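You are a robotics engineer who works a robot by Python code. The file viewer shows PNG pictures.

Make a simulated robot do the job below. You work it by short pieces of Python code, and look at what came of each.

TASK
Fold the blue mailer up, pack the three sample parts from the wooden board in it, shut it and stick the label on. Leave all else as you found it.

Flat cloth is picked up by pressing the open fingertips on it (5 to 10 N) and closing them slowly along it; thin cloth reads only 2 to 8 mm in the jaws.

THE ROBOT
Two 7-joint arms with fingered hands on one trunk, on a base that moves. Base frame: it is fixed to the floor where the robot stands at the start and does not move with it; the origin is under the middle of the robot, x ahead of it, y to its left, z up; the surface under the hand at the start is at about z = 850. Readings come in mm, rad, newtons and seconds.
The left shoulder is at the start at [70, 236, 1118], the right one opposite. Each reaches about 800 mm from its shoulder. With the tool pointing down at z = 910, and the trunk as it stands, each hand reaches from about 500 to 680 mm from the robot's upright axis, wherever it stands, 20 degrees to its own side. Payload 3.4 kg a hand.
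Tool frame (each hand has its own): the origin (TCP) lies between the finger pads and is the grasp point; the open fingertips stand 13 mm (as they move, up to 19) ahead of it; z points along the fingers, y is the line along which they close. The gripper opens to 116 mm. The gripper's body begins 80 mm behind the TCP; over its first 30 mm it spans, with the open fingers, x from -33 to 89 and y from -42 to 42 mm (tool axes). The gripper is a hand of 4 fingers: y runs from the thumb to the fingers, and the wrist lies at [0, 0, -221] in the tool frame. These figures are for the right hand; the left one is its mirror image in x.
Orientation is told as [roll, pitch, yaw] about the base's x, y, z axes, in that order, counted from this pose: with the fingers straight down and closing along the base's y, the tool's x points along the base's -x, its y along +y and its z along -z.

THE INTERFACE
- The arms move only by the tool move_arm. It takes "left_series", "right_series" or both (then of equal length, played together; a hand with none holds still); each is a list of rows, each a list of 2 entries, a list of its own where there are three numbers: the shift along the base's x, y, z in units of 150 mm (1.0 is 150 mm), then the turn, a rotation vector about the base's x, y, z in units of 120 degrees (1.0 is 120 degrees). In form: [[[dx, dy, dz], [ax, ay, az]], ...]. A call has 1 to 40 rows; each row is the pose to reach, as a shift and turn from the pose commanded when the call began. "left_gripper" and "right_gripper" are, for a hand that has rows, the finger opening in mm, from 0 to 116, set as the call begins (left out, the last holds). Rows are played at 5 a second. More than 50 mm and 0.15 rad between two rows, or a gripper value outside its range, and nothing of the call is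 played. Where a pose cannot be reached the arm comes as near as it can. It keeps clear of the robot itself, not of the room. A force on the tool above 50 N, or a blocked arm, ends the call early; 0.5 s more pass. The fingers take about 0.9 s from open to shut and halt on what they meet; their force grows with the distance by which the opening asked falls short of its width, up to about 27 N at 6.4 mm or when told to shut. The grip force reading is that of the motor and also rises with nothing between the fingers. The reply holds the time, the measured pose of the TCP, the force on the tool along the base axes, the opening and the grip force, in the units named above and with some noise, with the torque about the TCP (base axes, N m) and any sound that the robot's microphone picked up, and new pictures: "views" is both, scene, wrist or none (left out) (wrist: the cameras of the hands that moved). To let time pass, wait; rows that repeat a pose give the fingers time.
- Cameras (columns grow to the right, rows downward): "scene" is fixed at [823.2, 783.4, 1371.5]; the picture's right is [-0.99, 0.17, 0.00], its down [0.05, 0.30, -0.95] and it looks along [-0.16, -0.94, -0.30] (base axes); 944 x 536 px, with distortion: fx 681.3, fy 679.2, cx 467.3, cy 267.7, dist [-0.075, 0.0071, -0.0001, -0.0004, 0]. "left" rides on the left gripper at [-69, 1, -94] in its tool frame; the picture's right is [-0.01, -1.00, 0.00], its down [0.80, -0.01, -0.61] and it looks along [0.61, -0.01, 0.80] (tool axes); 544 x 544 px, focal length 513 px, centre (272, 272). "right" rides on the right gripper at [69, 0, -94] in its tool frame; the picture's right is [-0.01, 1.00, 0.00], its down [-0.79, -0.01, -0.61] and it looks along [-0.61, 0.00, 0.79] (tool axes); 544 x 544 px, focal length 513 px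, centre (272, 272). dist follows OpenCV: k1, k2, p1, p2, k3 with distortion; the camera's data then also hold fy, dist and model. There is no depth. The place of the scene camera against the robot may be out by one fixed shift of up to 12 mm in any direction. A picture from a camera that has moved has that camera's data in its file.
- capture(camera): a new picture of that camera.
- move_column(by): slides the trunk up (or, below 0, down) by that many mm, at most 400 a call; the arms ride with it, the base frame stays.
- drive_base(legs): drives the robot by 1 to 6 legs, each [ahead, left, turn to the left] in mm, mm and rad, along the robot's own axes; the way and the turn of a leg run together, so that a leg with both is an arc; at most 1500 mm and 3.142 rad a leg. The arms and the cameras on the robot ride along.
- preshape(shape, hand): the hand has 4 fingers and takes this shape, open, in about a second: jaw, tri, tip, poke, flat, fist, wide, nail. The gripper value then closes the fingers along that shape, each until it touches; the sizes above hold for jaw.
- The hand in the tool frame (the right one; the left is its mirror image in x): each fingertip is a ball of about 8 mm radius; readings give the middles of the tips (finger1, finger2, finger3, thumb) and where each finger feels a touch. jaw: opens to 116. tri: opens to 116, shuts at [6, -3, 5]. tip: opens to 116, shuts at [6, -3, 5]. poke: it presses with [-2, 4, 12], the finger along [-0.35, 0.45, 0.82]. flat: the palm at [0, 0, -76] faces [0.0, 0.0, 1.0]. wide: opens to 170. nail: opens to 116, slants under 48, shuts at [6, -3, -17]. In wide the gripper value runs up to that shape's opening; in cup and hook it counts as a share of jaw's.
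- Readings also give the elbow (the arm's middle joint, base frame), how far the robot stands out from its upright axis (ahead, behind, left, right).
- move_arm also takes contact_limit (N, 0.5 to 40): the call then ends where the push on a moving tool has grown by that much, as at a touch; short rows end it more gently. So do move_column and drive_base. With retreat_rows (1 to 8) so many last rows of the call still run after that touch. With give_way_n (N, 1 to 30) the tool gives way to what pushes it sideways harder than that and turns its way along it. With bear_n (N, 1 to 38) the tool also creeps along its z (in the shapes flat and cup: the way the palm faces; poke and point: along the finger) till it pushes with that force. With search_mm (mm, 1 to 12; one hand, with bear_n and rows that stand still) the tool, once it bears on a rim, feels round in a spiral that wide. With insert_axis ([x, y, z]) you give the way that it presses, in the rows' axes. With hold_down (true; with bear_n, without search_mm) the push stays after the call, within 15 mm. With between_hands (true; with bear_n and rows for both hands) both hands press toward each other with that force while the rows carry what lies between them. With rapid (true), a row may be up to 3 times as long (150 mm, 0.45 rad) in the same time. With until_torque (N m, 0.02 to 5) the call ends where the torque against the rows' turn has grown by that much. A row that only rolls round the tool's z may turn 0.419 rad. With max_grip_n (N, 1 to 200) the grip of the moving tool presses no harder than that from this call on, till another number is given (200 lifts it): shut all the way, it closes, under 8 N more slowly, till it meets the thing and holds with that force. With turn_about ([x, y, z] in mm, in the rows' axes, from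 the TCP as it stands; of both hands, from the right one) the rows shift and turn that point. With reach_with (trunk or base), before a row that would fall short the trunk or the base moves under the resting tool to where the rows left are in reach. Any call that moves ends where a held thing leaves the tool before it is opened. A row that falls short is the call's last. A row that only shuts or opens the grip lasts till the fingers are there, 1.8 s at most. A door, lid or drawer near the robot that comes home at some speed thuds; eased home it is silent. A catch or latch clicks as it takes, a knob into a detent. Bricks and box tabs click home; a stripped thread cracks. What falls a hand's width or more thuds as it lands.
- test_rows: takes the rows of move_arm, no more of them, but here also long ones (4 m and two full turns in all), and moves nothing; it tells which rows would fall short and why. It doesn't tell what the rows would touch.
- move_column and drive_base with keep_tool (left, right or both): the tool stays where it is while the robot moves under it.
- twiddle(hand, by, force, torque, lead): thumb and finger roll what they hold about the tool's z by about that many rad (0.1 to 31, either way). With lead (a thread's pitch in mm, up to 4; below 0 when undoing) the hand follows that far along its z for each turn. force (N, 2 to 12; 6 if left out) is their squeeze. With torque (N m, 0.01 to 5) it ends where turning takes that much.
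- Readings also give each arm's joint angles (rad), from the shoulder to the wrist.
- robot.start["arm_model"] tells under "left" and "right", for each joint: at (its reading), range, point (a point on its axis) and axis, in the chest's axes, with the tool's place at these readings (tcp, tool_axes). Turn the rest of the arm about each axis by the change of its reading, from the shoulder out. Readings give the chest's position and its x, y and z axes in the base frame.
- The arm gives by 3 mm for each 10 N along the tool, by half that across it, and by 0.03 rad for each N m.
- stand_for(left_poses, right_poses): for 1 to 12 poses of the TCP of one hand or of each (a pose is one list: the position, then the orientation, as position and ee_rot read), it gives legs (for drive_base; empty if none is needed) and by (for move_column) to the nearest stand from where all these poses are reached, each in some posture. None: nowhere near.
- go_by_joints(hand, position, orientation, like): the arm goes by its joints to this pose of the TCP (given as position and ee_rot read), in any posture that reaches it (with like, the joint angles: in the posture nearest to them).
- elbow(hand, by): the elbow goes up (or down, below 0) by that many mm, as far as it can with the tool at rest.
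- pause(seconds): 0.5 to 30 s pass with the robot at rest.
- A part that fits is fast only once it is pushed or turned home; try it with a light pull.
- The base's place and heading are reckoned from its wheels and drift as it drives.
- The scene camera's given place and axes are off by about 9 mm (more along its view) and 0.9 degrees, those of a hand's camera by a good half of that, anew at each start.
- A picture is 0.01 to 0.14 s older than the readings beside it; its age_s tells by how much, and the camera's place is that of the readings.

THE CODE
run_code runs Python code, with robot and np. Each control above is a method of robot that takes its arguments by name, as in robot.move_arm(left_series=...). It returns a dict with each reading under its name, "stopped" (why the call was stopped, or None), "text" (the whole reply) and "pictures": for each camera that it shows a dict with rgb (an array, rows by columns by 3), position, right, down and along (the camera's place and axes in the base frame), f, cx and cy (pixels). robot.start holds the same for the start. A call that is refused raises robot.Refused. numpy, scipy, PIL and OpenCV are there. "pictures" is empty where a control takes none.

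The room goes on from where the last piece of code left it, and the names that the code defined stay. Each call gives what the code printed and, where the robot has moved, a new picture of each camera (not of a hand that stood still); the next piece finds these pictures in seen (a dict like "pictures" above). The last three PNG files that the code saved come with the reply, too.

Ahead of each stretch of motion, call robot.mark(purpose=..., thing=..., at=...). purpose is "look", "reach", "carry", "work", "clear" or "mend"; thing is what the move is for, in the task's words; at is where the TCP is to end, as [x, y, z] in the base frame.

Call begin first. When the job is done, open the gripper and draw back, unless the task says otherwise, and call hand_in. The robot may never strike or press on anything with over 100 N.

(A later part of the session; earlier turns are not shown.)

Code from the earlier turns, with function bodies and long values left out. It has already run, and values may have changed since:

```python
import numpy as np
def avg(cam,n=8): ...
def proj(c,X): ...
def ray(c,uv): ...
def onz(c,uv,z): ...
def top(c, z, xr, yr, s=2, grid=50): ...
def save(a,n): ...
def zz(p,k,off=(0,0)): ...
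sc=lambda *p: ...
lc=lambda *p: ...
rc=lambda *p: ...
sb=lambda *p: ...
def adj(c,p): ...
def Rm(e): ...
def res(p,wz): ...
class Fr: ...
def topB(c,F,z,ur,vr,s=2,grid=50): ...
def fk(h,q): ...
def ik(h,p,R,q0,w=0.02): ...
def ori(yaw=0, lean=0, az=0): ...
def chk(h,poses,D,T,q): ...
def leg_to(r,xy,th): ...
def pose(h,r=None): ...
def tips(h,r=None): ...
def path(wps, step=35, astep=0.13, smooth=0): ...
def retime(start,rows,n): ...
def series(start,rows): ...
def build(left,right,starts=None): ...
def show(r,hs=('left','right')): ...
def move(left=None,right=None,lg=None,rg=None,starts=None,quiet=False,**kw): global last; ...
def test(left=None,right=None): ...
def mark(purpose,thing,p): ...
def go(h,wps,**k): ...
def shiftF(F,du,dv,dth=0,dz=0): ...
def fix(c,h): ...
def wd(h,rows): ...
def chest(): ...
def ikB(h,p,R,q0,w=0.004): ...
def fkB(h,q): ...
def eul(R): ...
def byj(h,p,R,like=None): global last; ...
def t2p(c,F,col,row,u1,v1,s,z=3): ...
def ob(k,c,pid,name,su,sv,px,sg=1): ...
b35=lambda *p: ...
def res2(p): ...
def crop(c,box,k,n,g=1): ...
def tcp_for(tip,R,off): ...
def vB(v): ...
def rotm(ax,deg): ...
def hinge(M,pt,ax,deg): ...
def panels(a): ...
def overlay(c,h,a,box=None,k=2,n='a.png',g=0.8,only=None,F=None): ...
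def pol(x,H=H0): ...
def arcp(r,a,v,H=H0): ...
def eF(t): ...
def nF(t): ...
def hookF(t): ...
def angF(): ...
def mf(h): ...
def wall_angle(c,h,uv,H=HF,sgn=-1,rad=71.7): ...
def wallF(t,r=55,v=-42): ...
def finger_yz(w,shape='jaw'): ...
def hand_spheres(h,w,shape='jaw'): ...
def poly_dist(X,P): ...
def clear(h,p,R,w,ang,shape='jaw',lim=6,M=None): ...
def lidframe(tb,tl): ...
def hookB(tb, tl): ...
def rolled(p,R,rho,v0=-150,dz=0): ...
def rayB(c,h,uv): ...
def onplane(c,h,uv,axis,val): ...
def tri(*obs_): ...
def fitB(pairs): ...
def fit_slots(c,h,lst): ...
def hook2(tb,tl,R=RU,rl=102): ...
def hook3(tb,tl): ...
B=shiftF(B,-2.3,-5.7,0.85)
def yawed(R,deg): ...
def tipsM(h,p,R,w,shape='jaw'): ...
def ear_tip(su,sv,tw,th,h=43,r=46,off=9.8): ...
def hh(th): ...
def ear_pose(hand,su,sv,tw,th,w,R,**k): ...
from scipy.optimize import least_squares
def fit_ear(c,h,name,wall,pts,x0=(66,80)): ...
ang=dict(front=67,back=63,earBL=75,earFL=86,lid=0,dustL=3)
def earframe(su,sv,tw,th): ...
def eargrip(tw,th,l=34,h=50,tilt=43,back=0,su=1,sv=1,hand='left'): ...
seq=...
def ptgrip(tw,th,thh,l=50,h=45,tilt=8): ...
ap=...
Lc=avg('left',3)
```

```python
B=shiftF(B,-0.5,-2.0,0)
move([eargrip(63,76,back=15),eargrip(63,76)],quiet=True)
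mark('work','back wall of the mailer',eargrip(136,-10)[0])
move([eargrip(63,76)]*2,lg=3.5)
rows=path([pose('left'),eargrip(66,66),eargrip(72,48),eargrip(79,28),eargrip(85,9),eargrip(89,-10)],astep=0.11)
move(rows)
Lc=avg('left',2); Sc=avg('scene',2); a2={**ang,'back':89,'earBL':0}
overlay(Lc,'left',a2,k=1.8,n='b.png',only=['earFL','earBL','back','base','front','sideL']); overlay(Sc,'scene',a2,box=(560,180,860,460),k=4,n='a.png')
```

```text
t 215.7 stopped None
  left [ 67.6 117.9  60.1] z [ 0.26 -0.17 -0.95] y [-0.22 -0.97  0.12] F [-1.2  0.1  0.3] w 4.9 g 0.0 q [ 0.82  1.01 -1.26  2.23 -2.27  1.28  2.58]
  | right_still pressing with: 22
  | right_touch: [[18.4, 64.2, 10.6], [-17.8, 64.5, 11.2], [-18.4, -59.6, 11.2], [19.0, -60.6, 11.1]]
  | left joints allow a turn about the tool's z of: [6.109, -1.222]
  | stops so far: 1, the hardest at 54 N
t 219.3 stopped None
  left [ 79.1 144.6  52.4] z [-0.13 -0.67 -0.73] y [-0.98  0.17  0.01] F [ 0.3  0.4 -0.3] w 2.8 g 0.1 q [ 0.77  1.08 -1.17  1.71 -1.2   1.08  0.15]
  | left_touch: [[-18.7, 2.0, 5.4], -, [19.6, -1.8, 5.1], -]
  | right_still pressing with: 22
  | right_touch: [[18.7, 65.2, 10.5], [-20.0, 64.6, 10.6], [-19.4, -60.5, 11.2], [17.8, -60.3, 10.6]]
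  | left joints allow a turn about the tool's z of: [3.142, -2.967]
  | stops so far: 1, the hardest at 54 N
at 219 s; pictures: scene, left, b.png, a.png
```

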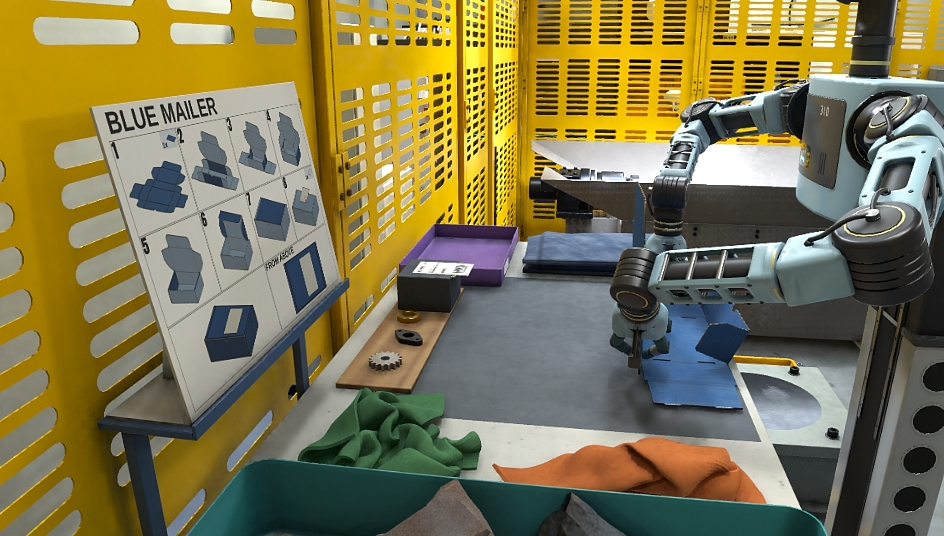

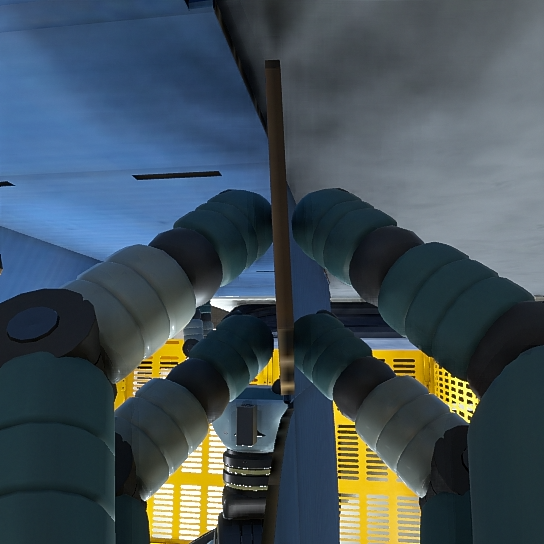

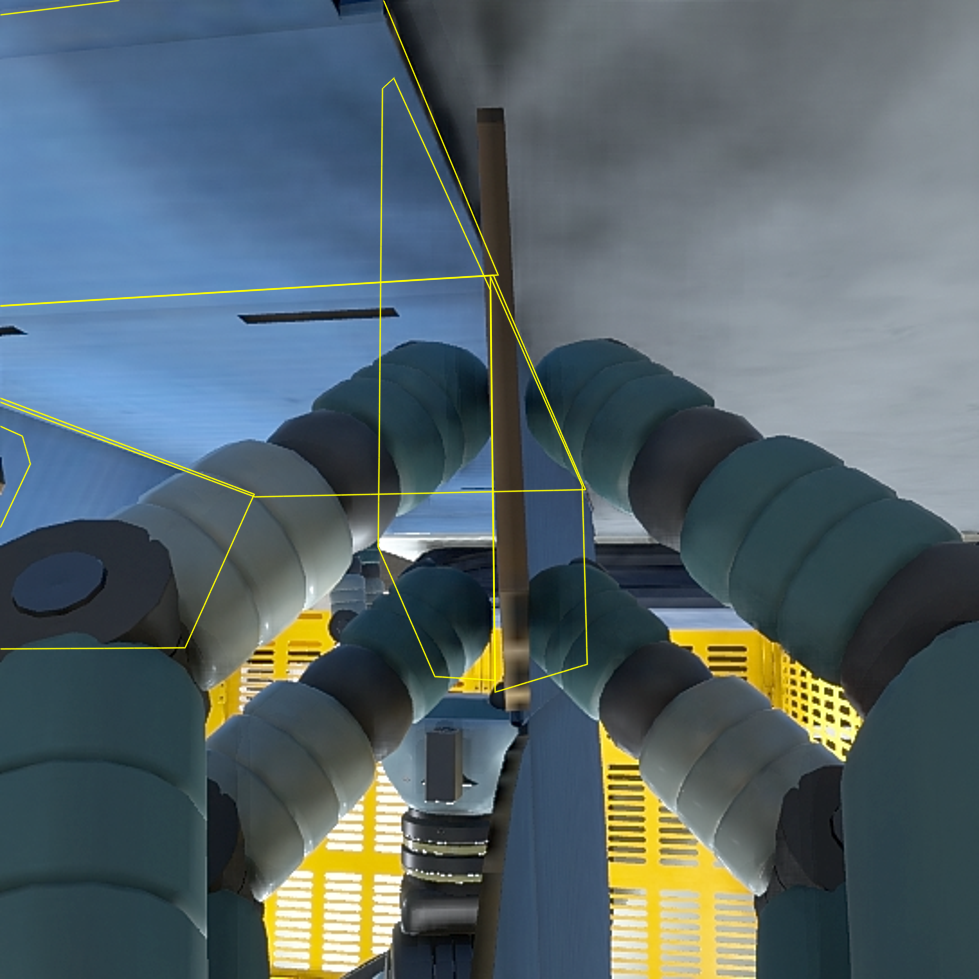

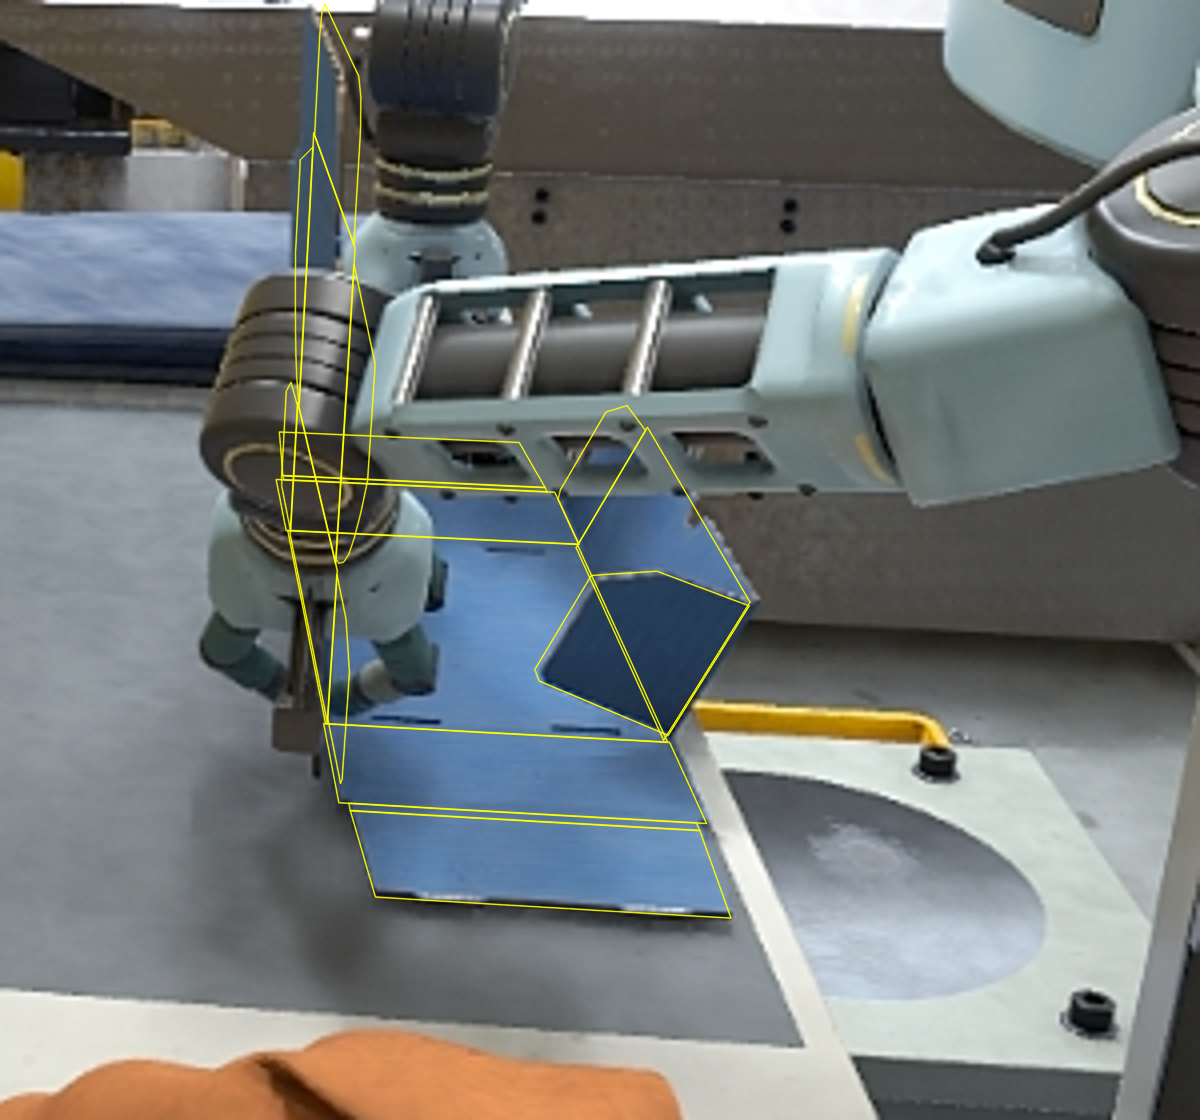

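```python
rows=path([pose('left'),eargrip(105,-9,h=49),eargrip(120,-9,h=49),eargrip(134,-9,h=49)],astep=0.10)
move(rows)
last=robot.pause(seconds=1); print(mf('left'),mf('right'))
Lc=avg('left',2); Sc=avg('scene',2); a2={**ang,'back':134,'earBL':-5}
overlay(Lc,'left',a2,k=1.8,n='b.png',only=['earFL','earBL','back','base','front','sideL']); overlay(Sc,'scene',a2,box=(560,180,860,460),k=4,n='a.png')
```

```text
t 221.5 stopped None
  left [ 42.4 145.1  39.7] z [ 0.44 -0.67 -0.6 ] y [-0.71  0.15 -0.69] F [2.4 1.3 0.6] w 3.3 g 0.0 q [ 0.43  1.42 -1.26  2.17 -1.64  0.1  -0.09]
  | left_touch: [[-19.0, 4.2, 5.3], -, [18.6, -3.9, 4.9], -]
  | right_still pressing with: 22
  | right_touch: [[19.1, 64.3, 11.3], [-17.3, 65.6, 10.6], [-18.2, -60.8, 11.0], [18.9, -60.6, 9.4]]
  | left joints allow a turn about the tool's z of: [4.189, -3.142]
  | stops so far: 1, the hardest at 54 N
[1.4 0.9 0.8] [ 1.6 -1.5 21.6]
at 222 s; pictures: scene, left, b.png, a.png
```

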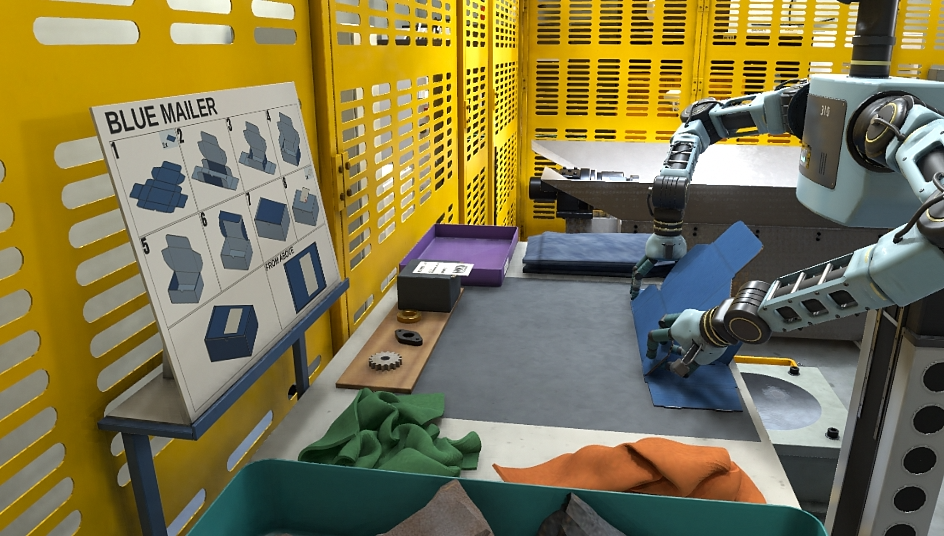

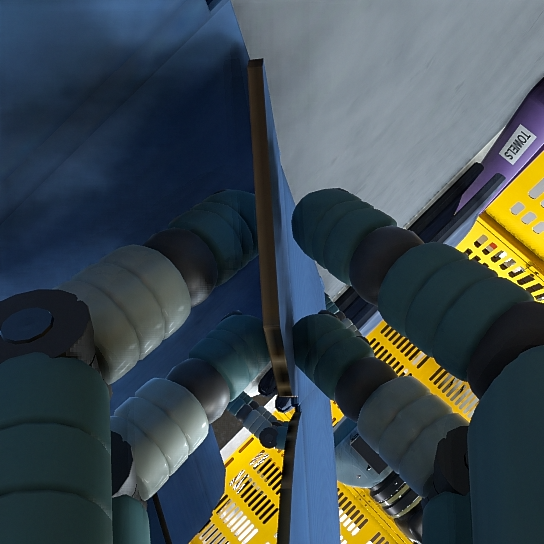

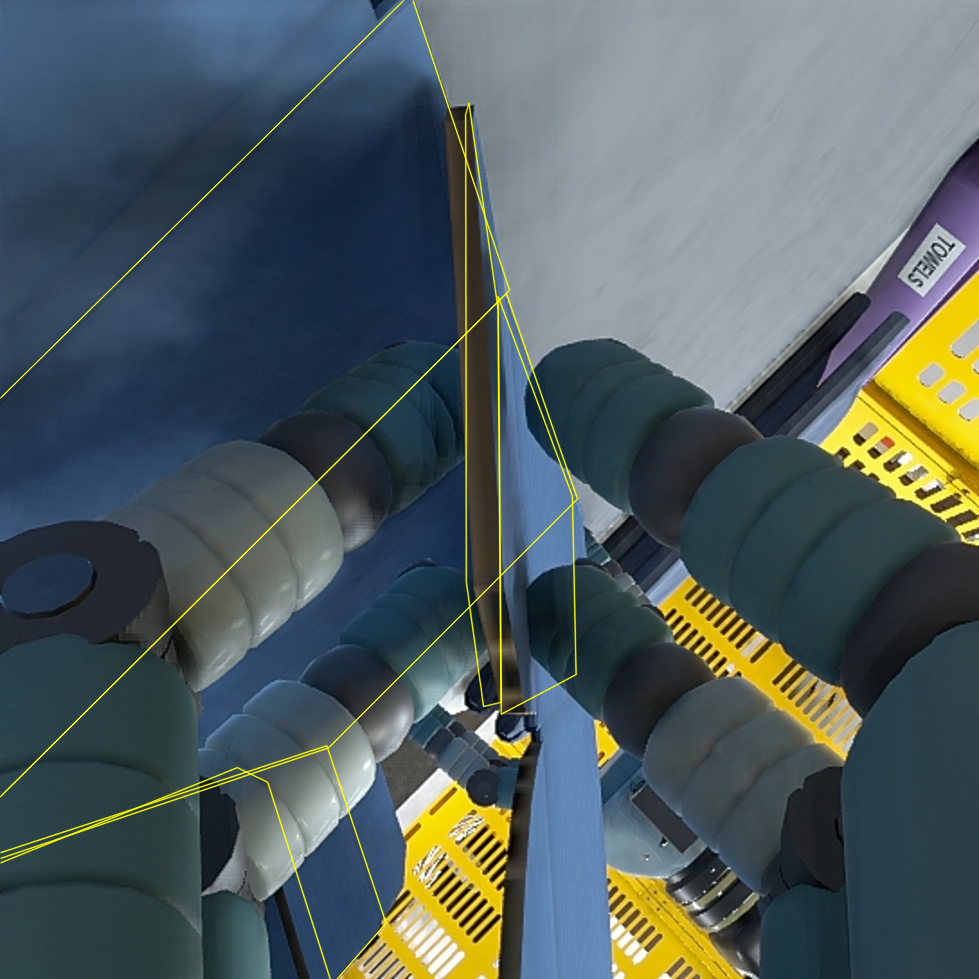

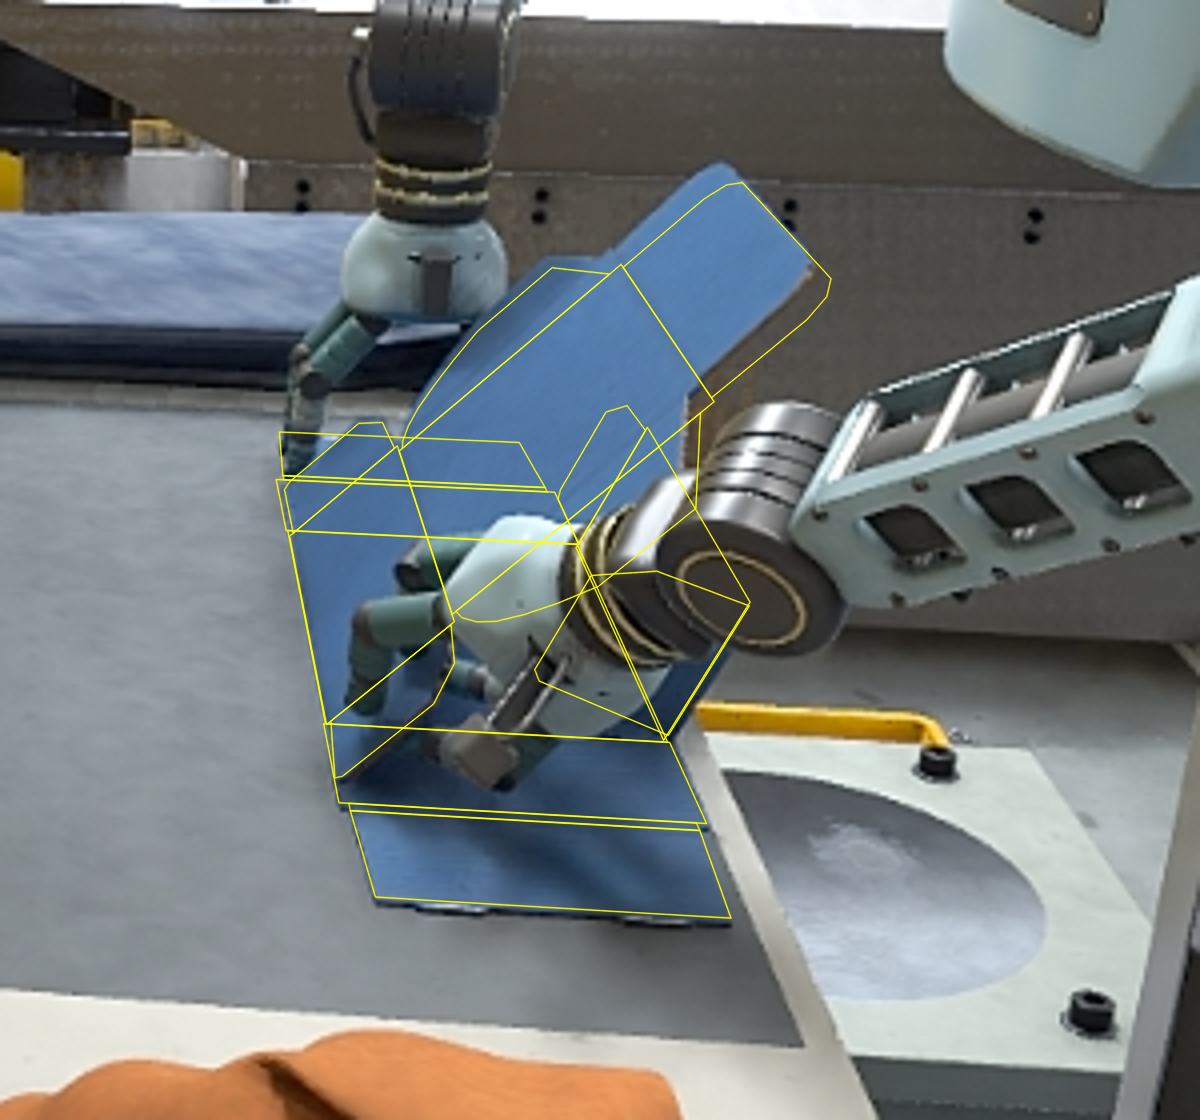

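```python
move([eargrip(138.5,-9,h=49)])
last=robot.pause(seconds=2); print(mf('left'))
Sc=avg('scene',2); a2={**ang,'back':135,'earBL':-5}
overlay(Sc,'scene',a2,box=(560,180,860,460),k=4,n='a.png')
for i in range(3):
    last=robot.pause(seconds=16); print(last['time'],mf('left'),mf('right'))
print(last['text'][-900:])
```

```text
t 223.3 stopped None
  left [ 38.9 143.6  36.2] z [ 0.48 -0.67 -0.57] y [-0.65  0.16 -0.74] F [2.  1.  0.7] w 3.7 g 0.0 q [ 0.23  1.4  -1.11  2.16 -1.83  0.03 -0.03]
  | left_touch: [[-19.2, 3.0, 3.8], -, [19.0, -3.9, 5.1], -]
  | right_still pressing with: 22
  | right_touch: [[17.8, 65.0, 10.9], [-18.4, 61.9, 11.4], [-19.0, -60.4, 11.0], [19.2, -60.5, 11.8]]
  | left joints allow a turn about the tool's z of: [4.014, -3.316]
  | stops so far: 1, the hardest at 54 N
[1.7 0.9 1. ]
241.3 [1.3 0.8 1.2] [ 1.6 -1.6 21.3]
257.3 [0.9 0.4 1.2] [ 1.6 -1.2 21.1]
273.3 [0.8 0.1 1.3] [ 1.4 -0.8 21.3]
w: [188.4, 227.2, 1192.8]
right_position: [180.7, -495.2, 862.9]
right_ee_rot: [0.006, 0.0, 1.229]
right_contact_force: [1.6, 0.5, 21.5]
right_mean force: [1.08, -1.25, 21.27]
right_still pressing with: 22
right_torque: [0.01, 0.41, 0.05]
right_width: 103.4
right_grip_force: 0.0
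right_shape: jaw
right_fingertips: [[19.0, 59.8, 5.1], [-18.6, 60.3, 4.4], [-18.7, -60.3, 4.0], [19.0, -60.0, 3.7]]
right_touch: [[18.3, 64.7, 12.0], [-18.9, 63.6, 11.2], [-19.6, -60.5, 10.9], [19.0, -59.1, 9.9]]
right_joint angles: [1.309, 0.984, -1.915, 2.168, 1.115, -1.206, -1.848]
right_elbow: [-2.0, -711.2, 1204.1]
trunk travel left (down, up): [-766.0, 174.0]
robot x, y, heading: [-71.5, -211.5, -0.34]
stands out: [405.0, 263.0, 571.0, 515.0]
chest position: [-71.7, -206.7, 1259.2]
chest axes: [[0.9421, -0.3354, -0.0003], [0.3354, 0.9421, -0.0013], [0.0007, 0.0012, 1.0]]
stops so far: 1, the hardest at 54 N
at 273 s; pictures: scene, left, a.png
```

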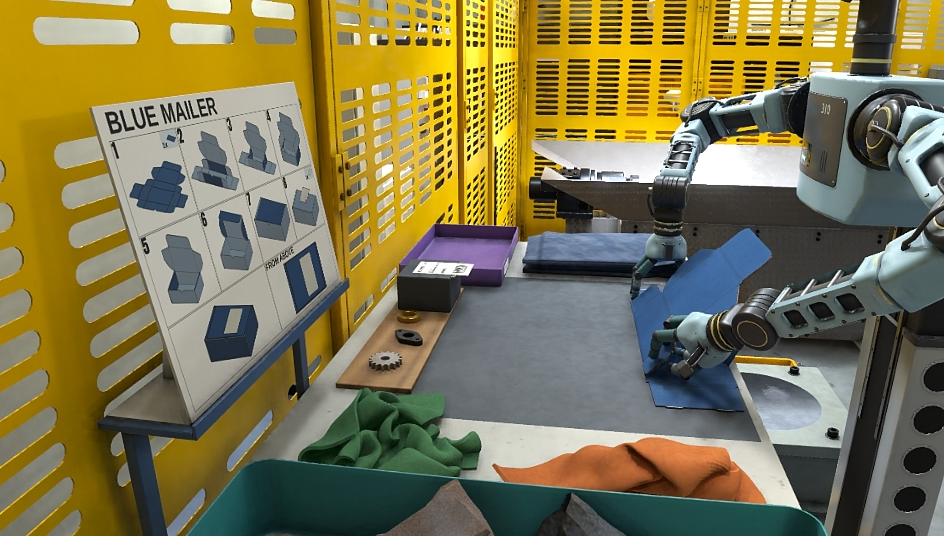

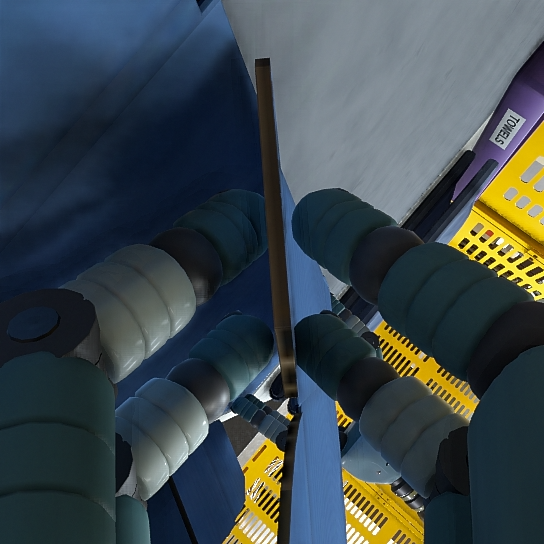

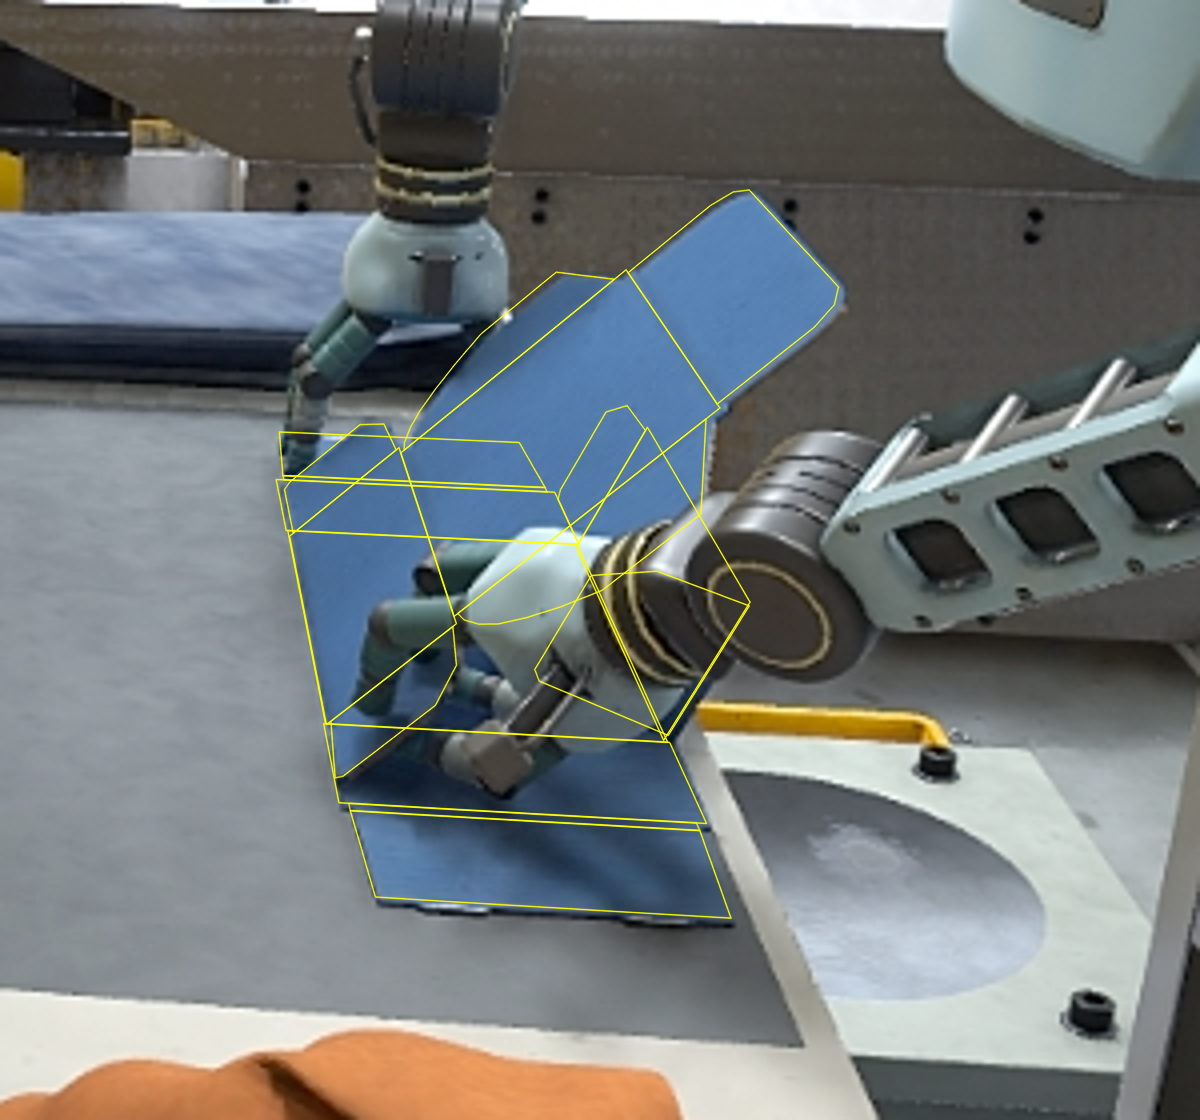

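```python
Sc=avg('scene',4); Rc=avg('right',2); Lc=avg('left',2)
overlay(Sc,'scene',a2,box=(560,180,860,460),k=4,n='a.png'); overlay(Rc,'right',a2,k=1.8,n='c.png')
```

```text
at 273 s; pictures: a.png, c.png
```

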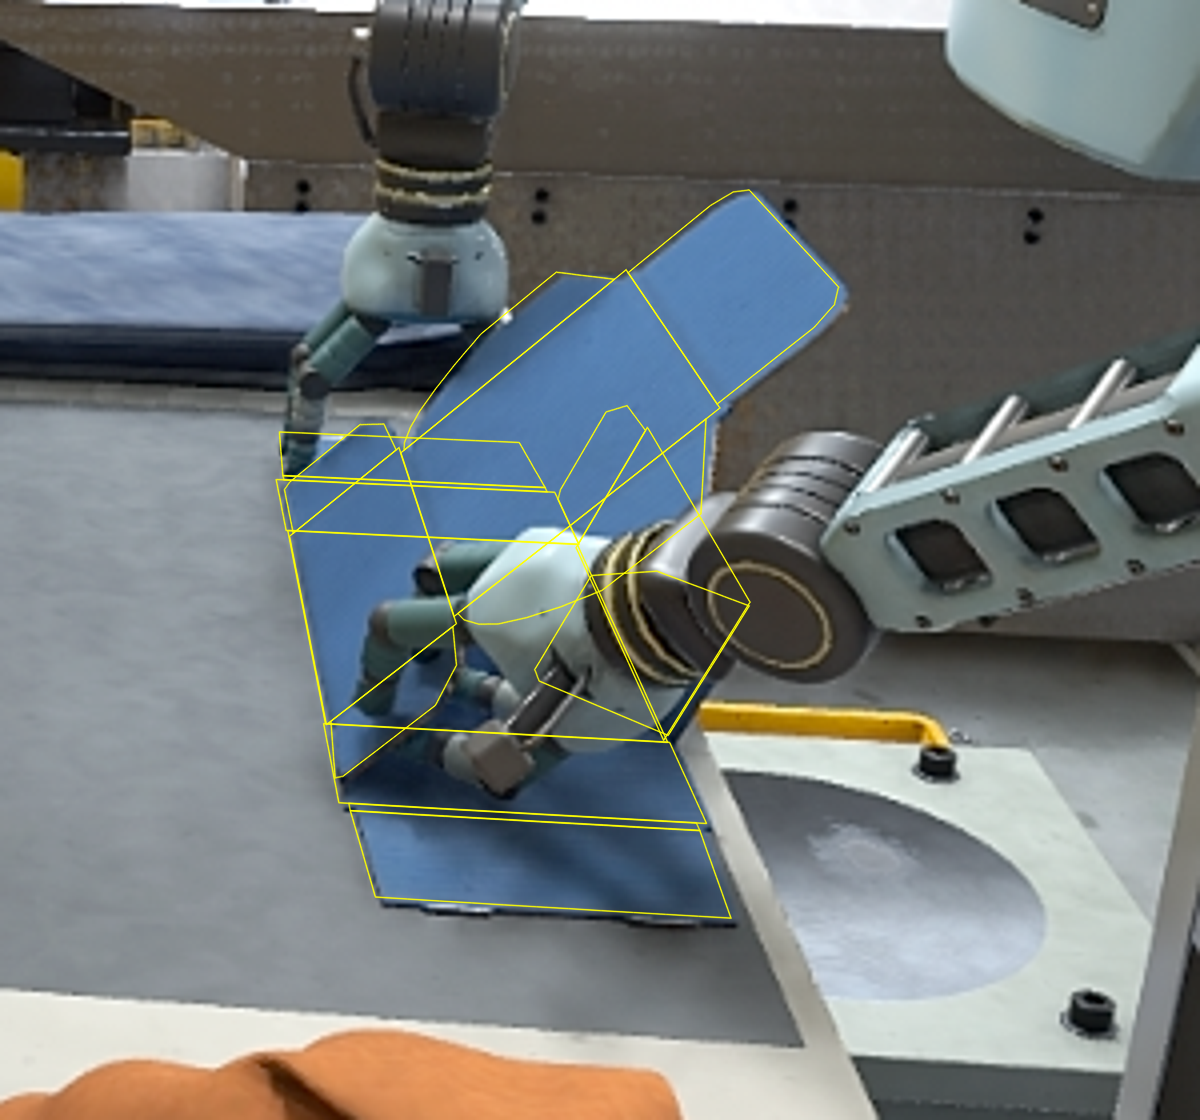

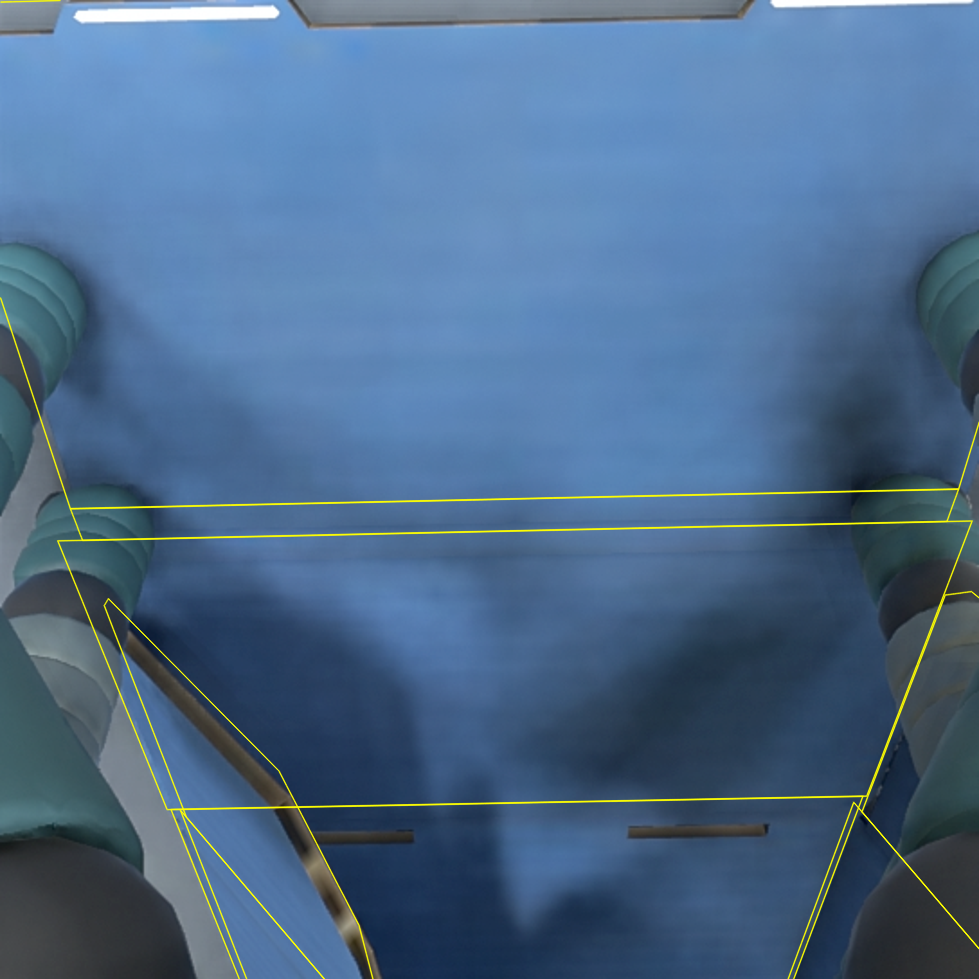

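```python
B=shiftF(B,-1.3,1.5,0.3)
wps=[pose('left'),eargrip(115,-7,h=49),eargrip(92,-2,h=49),eargrip(86,25,h=49),eargrip(86,60,l=38,h=48,tilt=38),eargrip(86,92,l=46,h=47,tilt=26),ptgrip(86,112,101,l=47,h=47)]
rows=path(wps,astep=0.14)
for (tw,th),P in zip([(86,25),(86,60),(86,92),(86,112)],wps[3:]): print(th,{k:v for k,v in clear('left',*P,4,{**ang,'back':tw,'earBL':th}).items() if not(k.endswith('earBL') and v>-1.5)})
P=ptgrip(86,137,113,l=47,h=47); print(clear('left',*P,4,{**ang,'back':86,'earBL':135}))
test(rows+[P]); print(len(rows))
```

```text
25 {}
60 {}
92 {}
112 {'thl/earFL': 5.3}
{'f3t/earBL': -0.4, 'f2t/earBL': 0.7, 'f3l/earBL': 3.9, 'f2l/earBL': 4.4}
TEST every row is in reach
left fingertips at the last pose, as now bent (base frame): [[277.0, -246.0, 898.0], [315.0, -245.0, 901.0], [314.0, -225.0, 901.0], [276.0, -227.0, 899.0]]
21
at 273 s; pictures: scene
```

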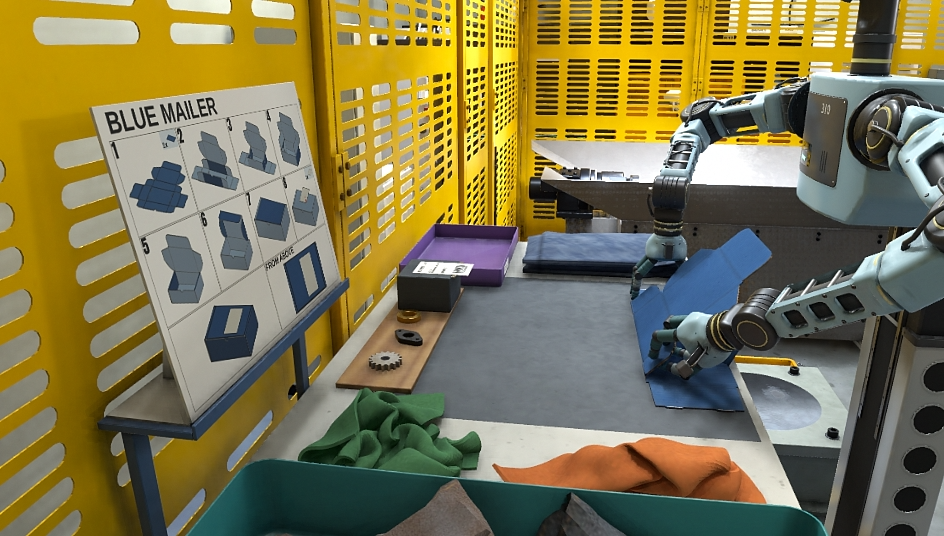

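```python
mark('work','left back ear of the mailer',P[0])
move(rows,lg=5 if False else None)
Lc=avg('left',2); Sc=avg('scene',2); a2={**ang,'back':86,'earBL':112}
overlay(Lc,'left',a2,k=1.8,n='b.png',only=['earFL','earBL','back','base','front','sideL']); overlay(Sc,'scene',a2,box=(560,180,860,460),k=4,n='a.png')
```

```text
t 278.1 stopped None
  left [12.  88.7 54.7] z [ 0.06  0.03 -1.  ] y [ 0.19 -0.98 -0.02] F [0.1 1.7 0.1] w 5.3 g 0.1 q [ 0.48  0.62 -0.96  2.19 -2.43  1.87  2.92]
  | left_touch: [-, -, [18.7, -4.0, 5.3], -]
  | right_still pressing with: 22
  | right_touch: [[20.2, 64.4, 11.1], [-17.5, 64.9, 10.2], [-18.6, -60.0, 11.3], [19.4, -60.0, 10.0]]
  | left joints allow a turn about the tool's z of: [6.283, -0.349]
  | stops so far: 1, the hardest at 54 N
at 278 s; pictures: scene, left, b.png, a.png
```

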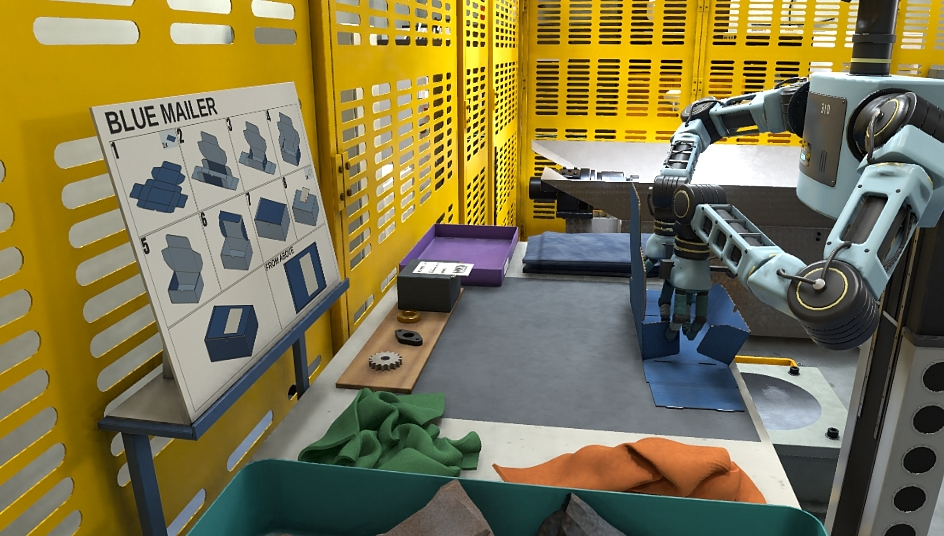

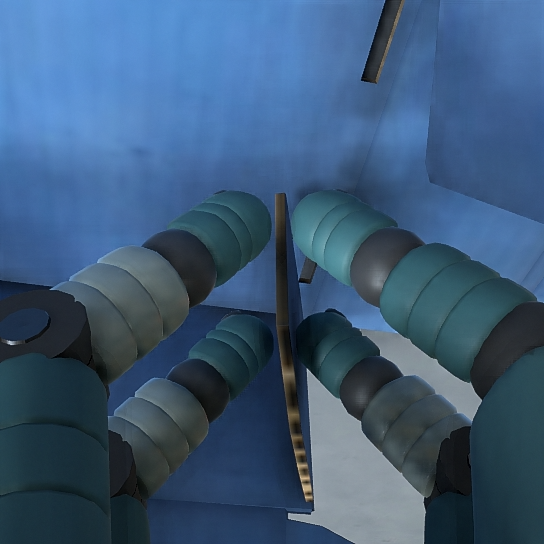

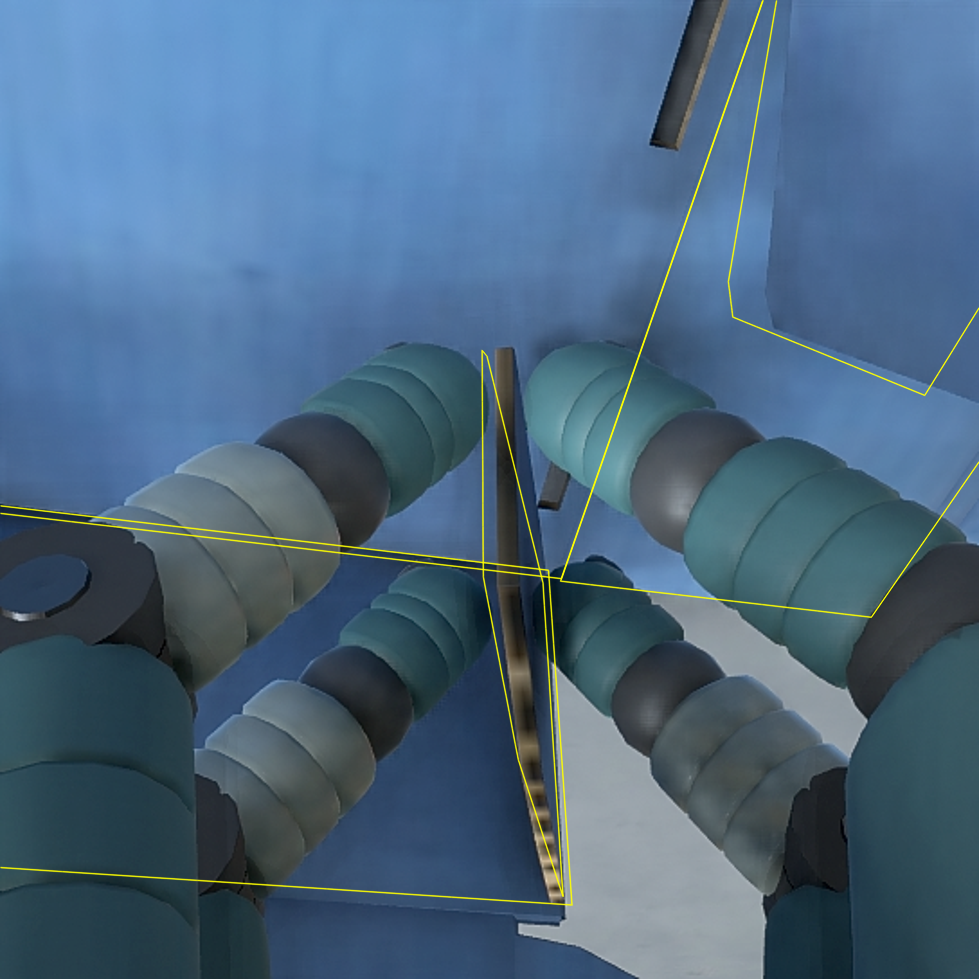

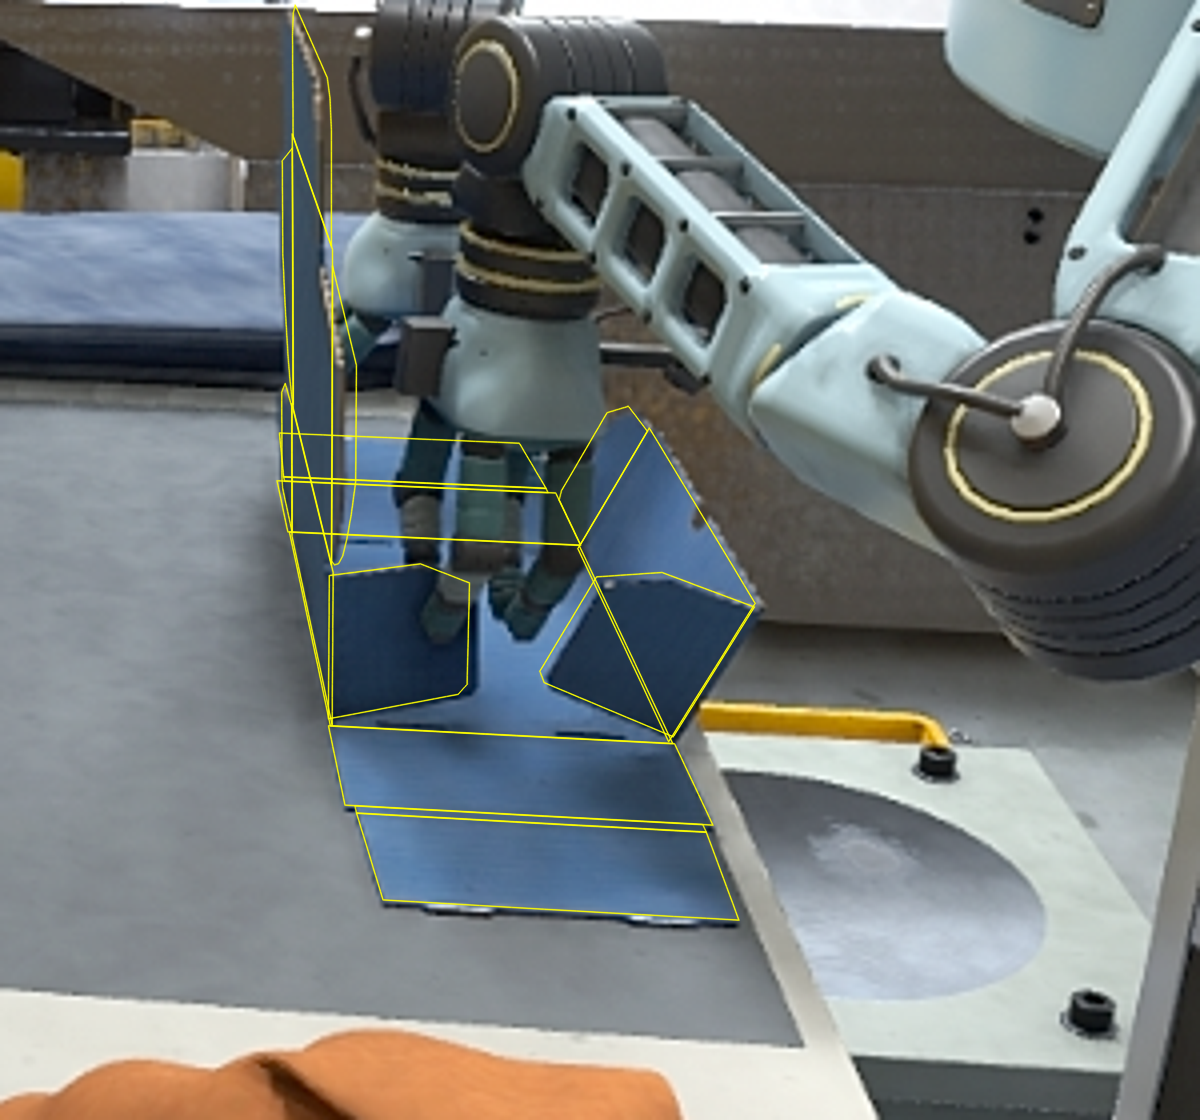

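```python
rows=[ptgrip(86,120,103,l=47,h=47),ptgrip(86,130,106,l=47,h=47),ptgrip(86,139,109,l=47,h=47)]
move(rows,lg=0)
last=robot.pause(seconds=2); print(mf('left'))
Lc=avg('left',2); Sc=avg('scene',2); a2={**ang,'back':86,'earBL':135,'front':65,'earFL':81}
overlay(Lc,'left',a2,k=1.8,n='b.png',only=['earFL','earBL','back','base','front','sideL']); overlay(Sc,'scene',a2,box=(560,180,860,460),k=4,n='a.png')
```

```text
t 279.3 stopped None
  left [28.3 68.8 54.3] z [ 0.07  0.05 -1.  ] y [ 0.33 -0.94 -0.02] F [0.8 4.4 0. ] w 1.1 g 26.6 q [ 0.47  0.48 -0.93  2.1  -2.52  1.94  3.02]
  | left_touch: [-, [16.9, 0.7, 3.3], [20.5, -5.1, 4.4], -]
  | right_still pressing with: 22
  | right_touch: [[18.8, 63.9, 10.7], [-19.2, 63.8, 11.0], [-18.8, -59.9, 11.4], [19.3, -59.6, 10.6]]
  | left joints allow a turn about the tool's z of: [6.283, 0.0]
  | stops so far: 1, the hardest at 54 N
[-0.1  3.9  0.4]
at 281 s; pictures: scene, left, b.png, a.png
```

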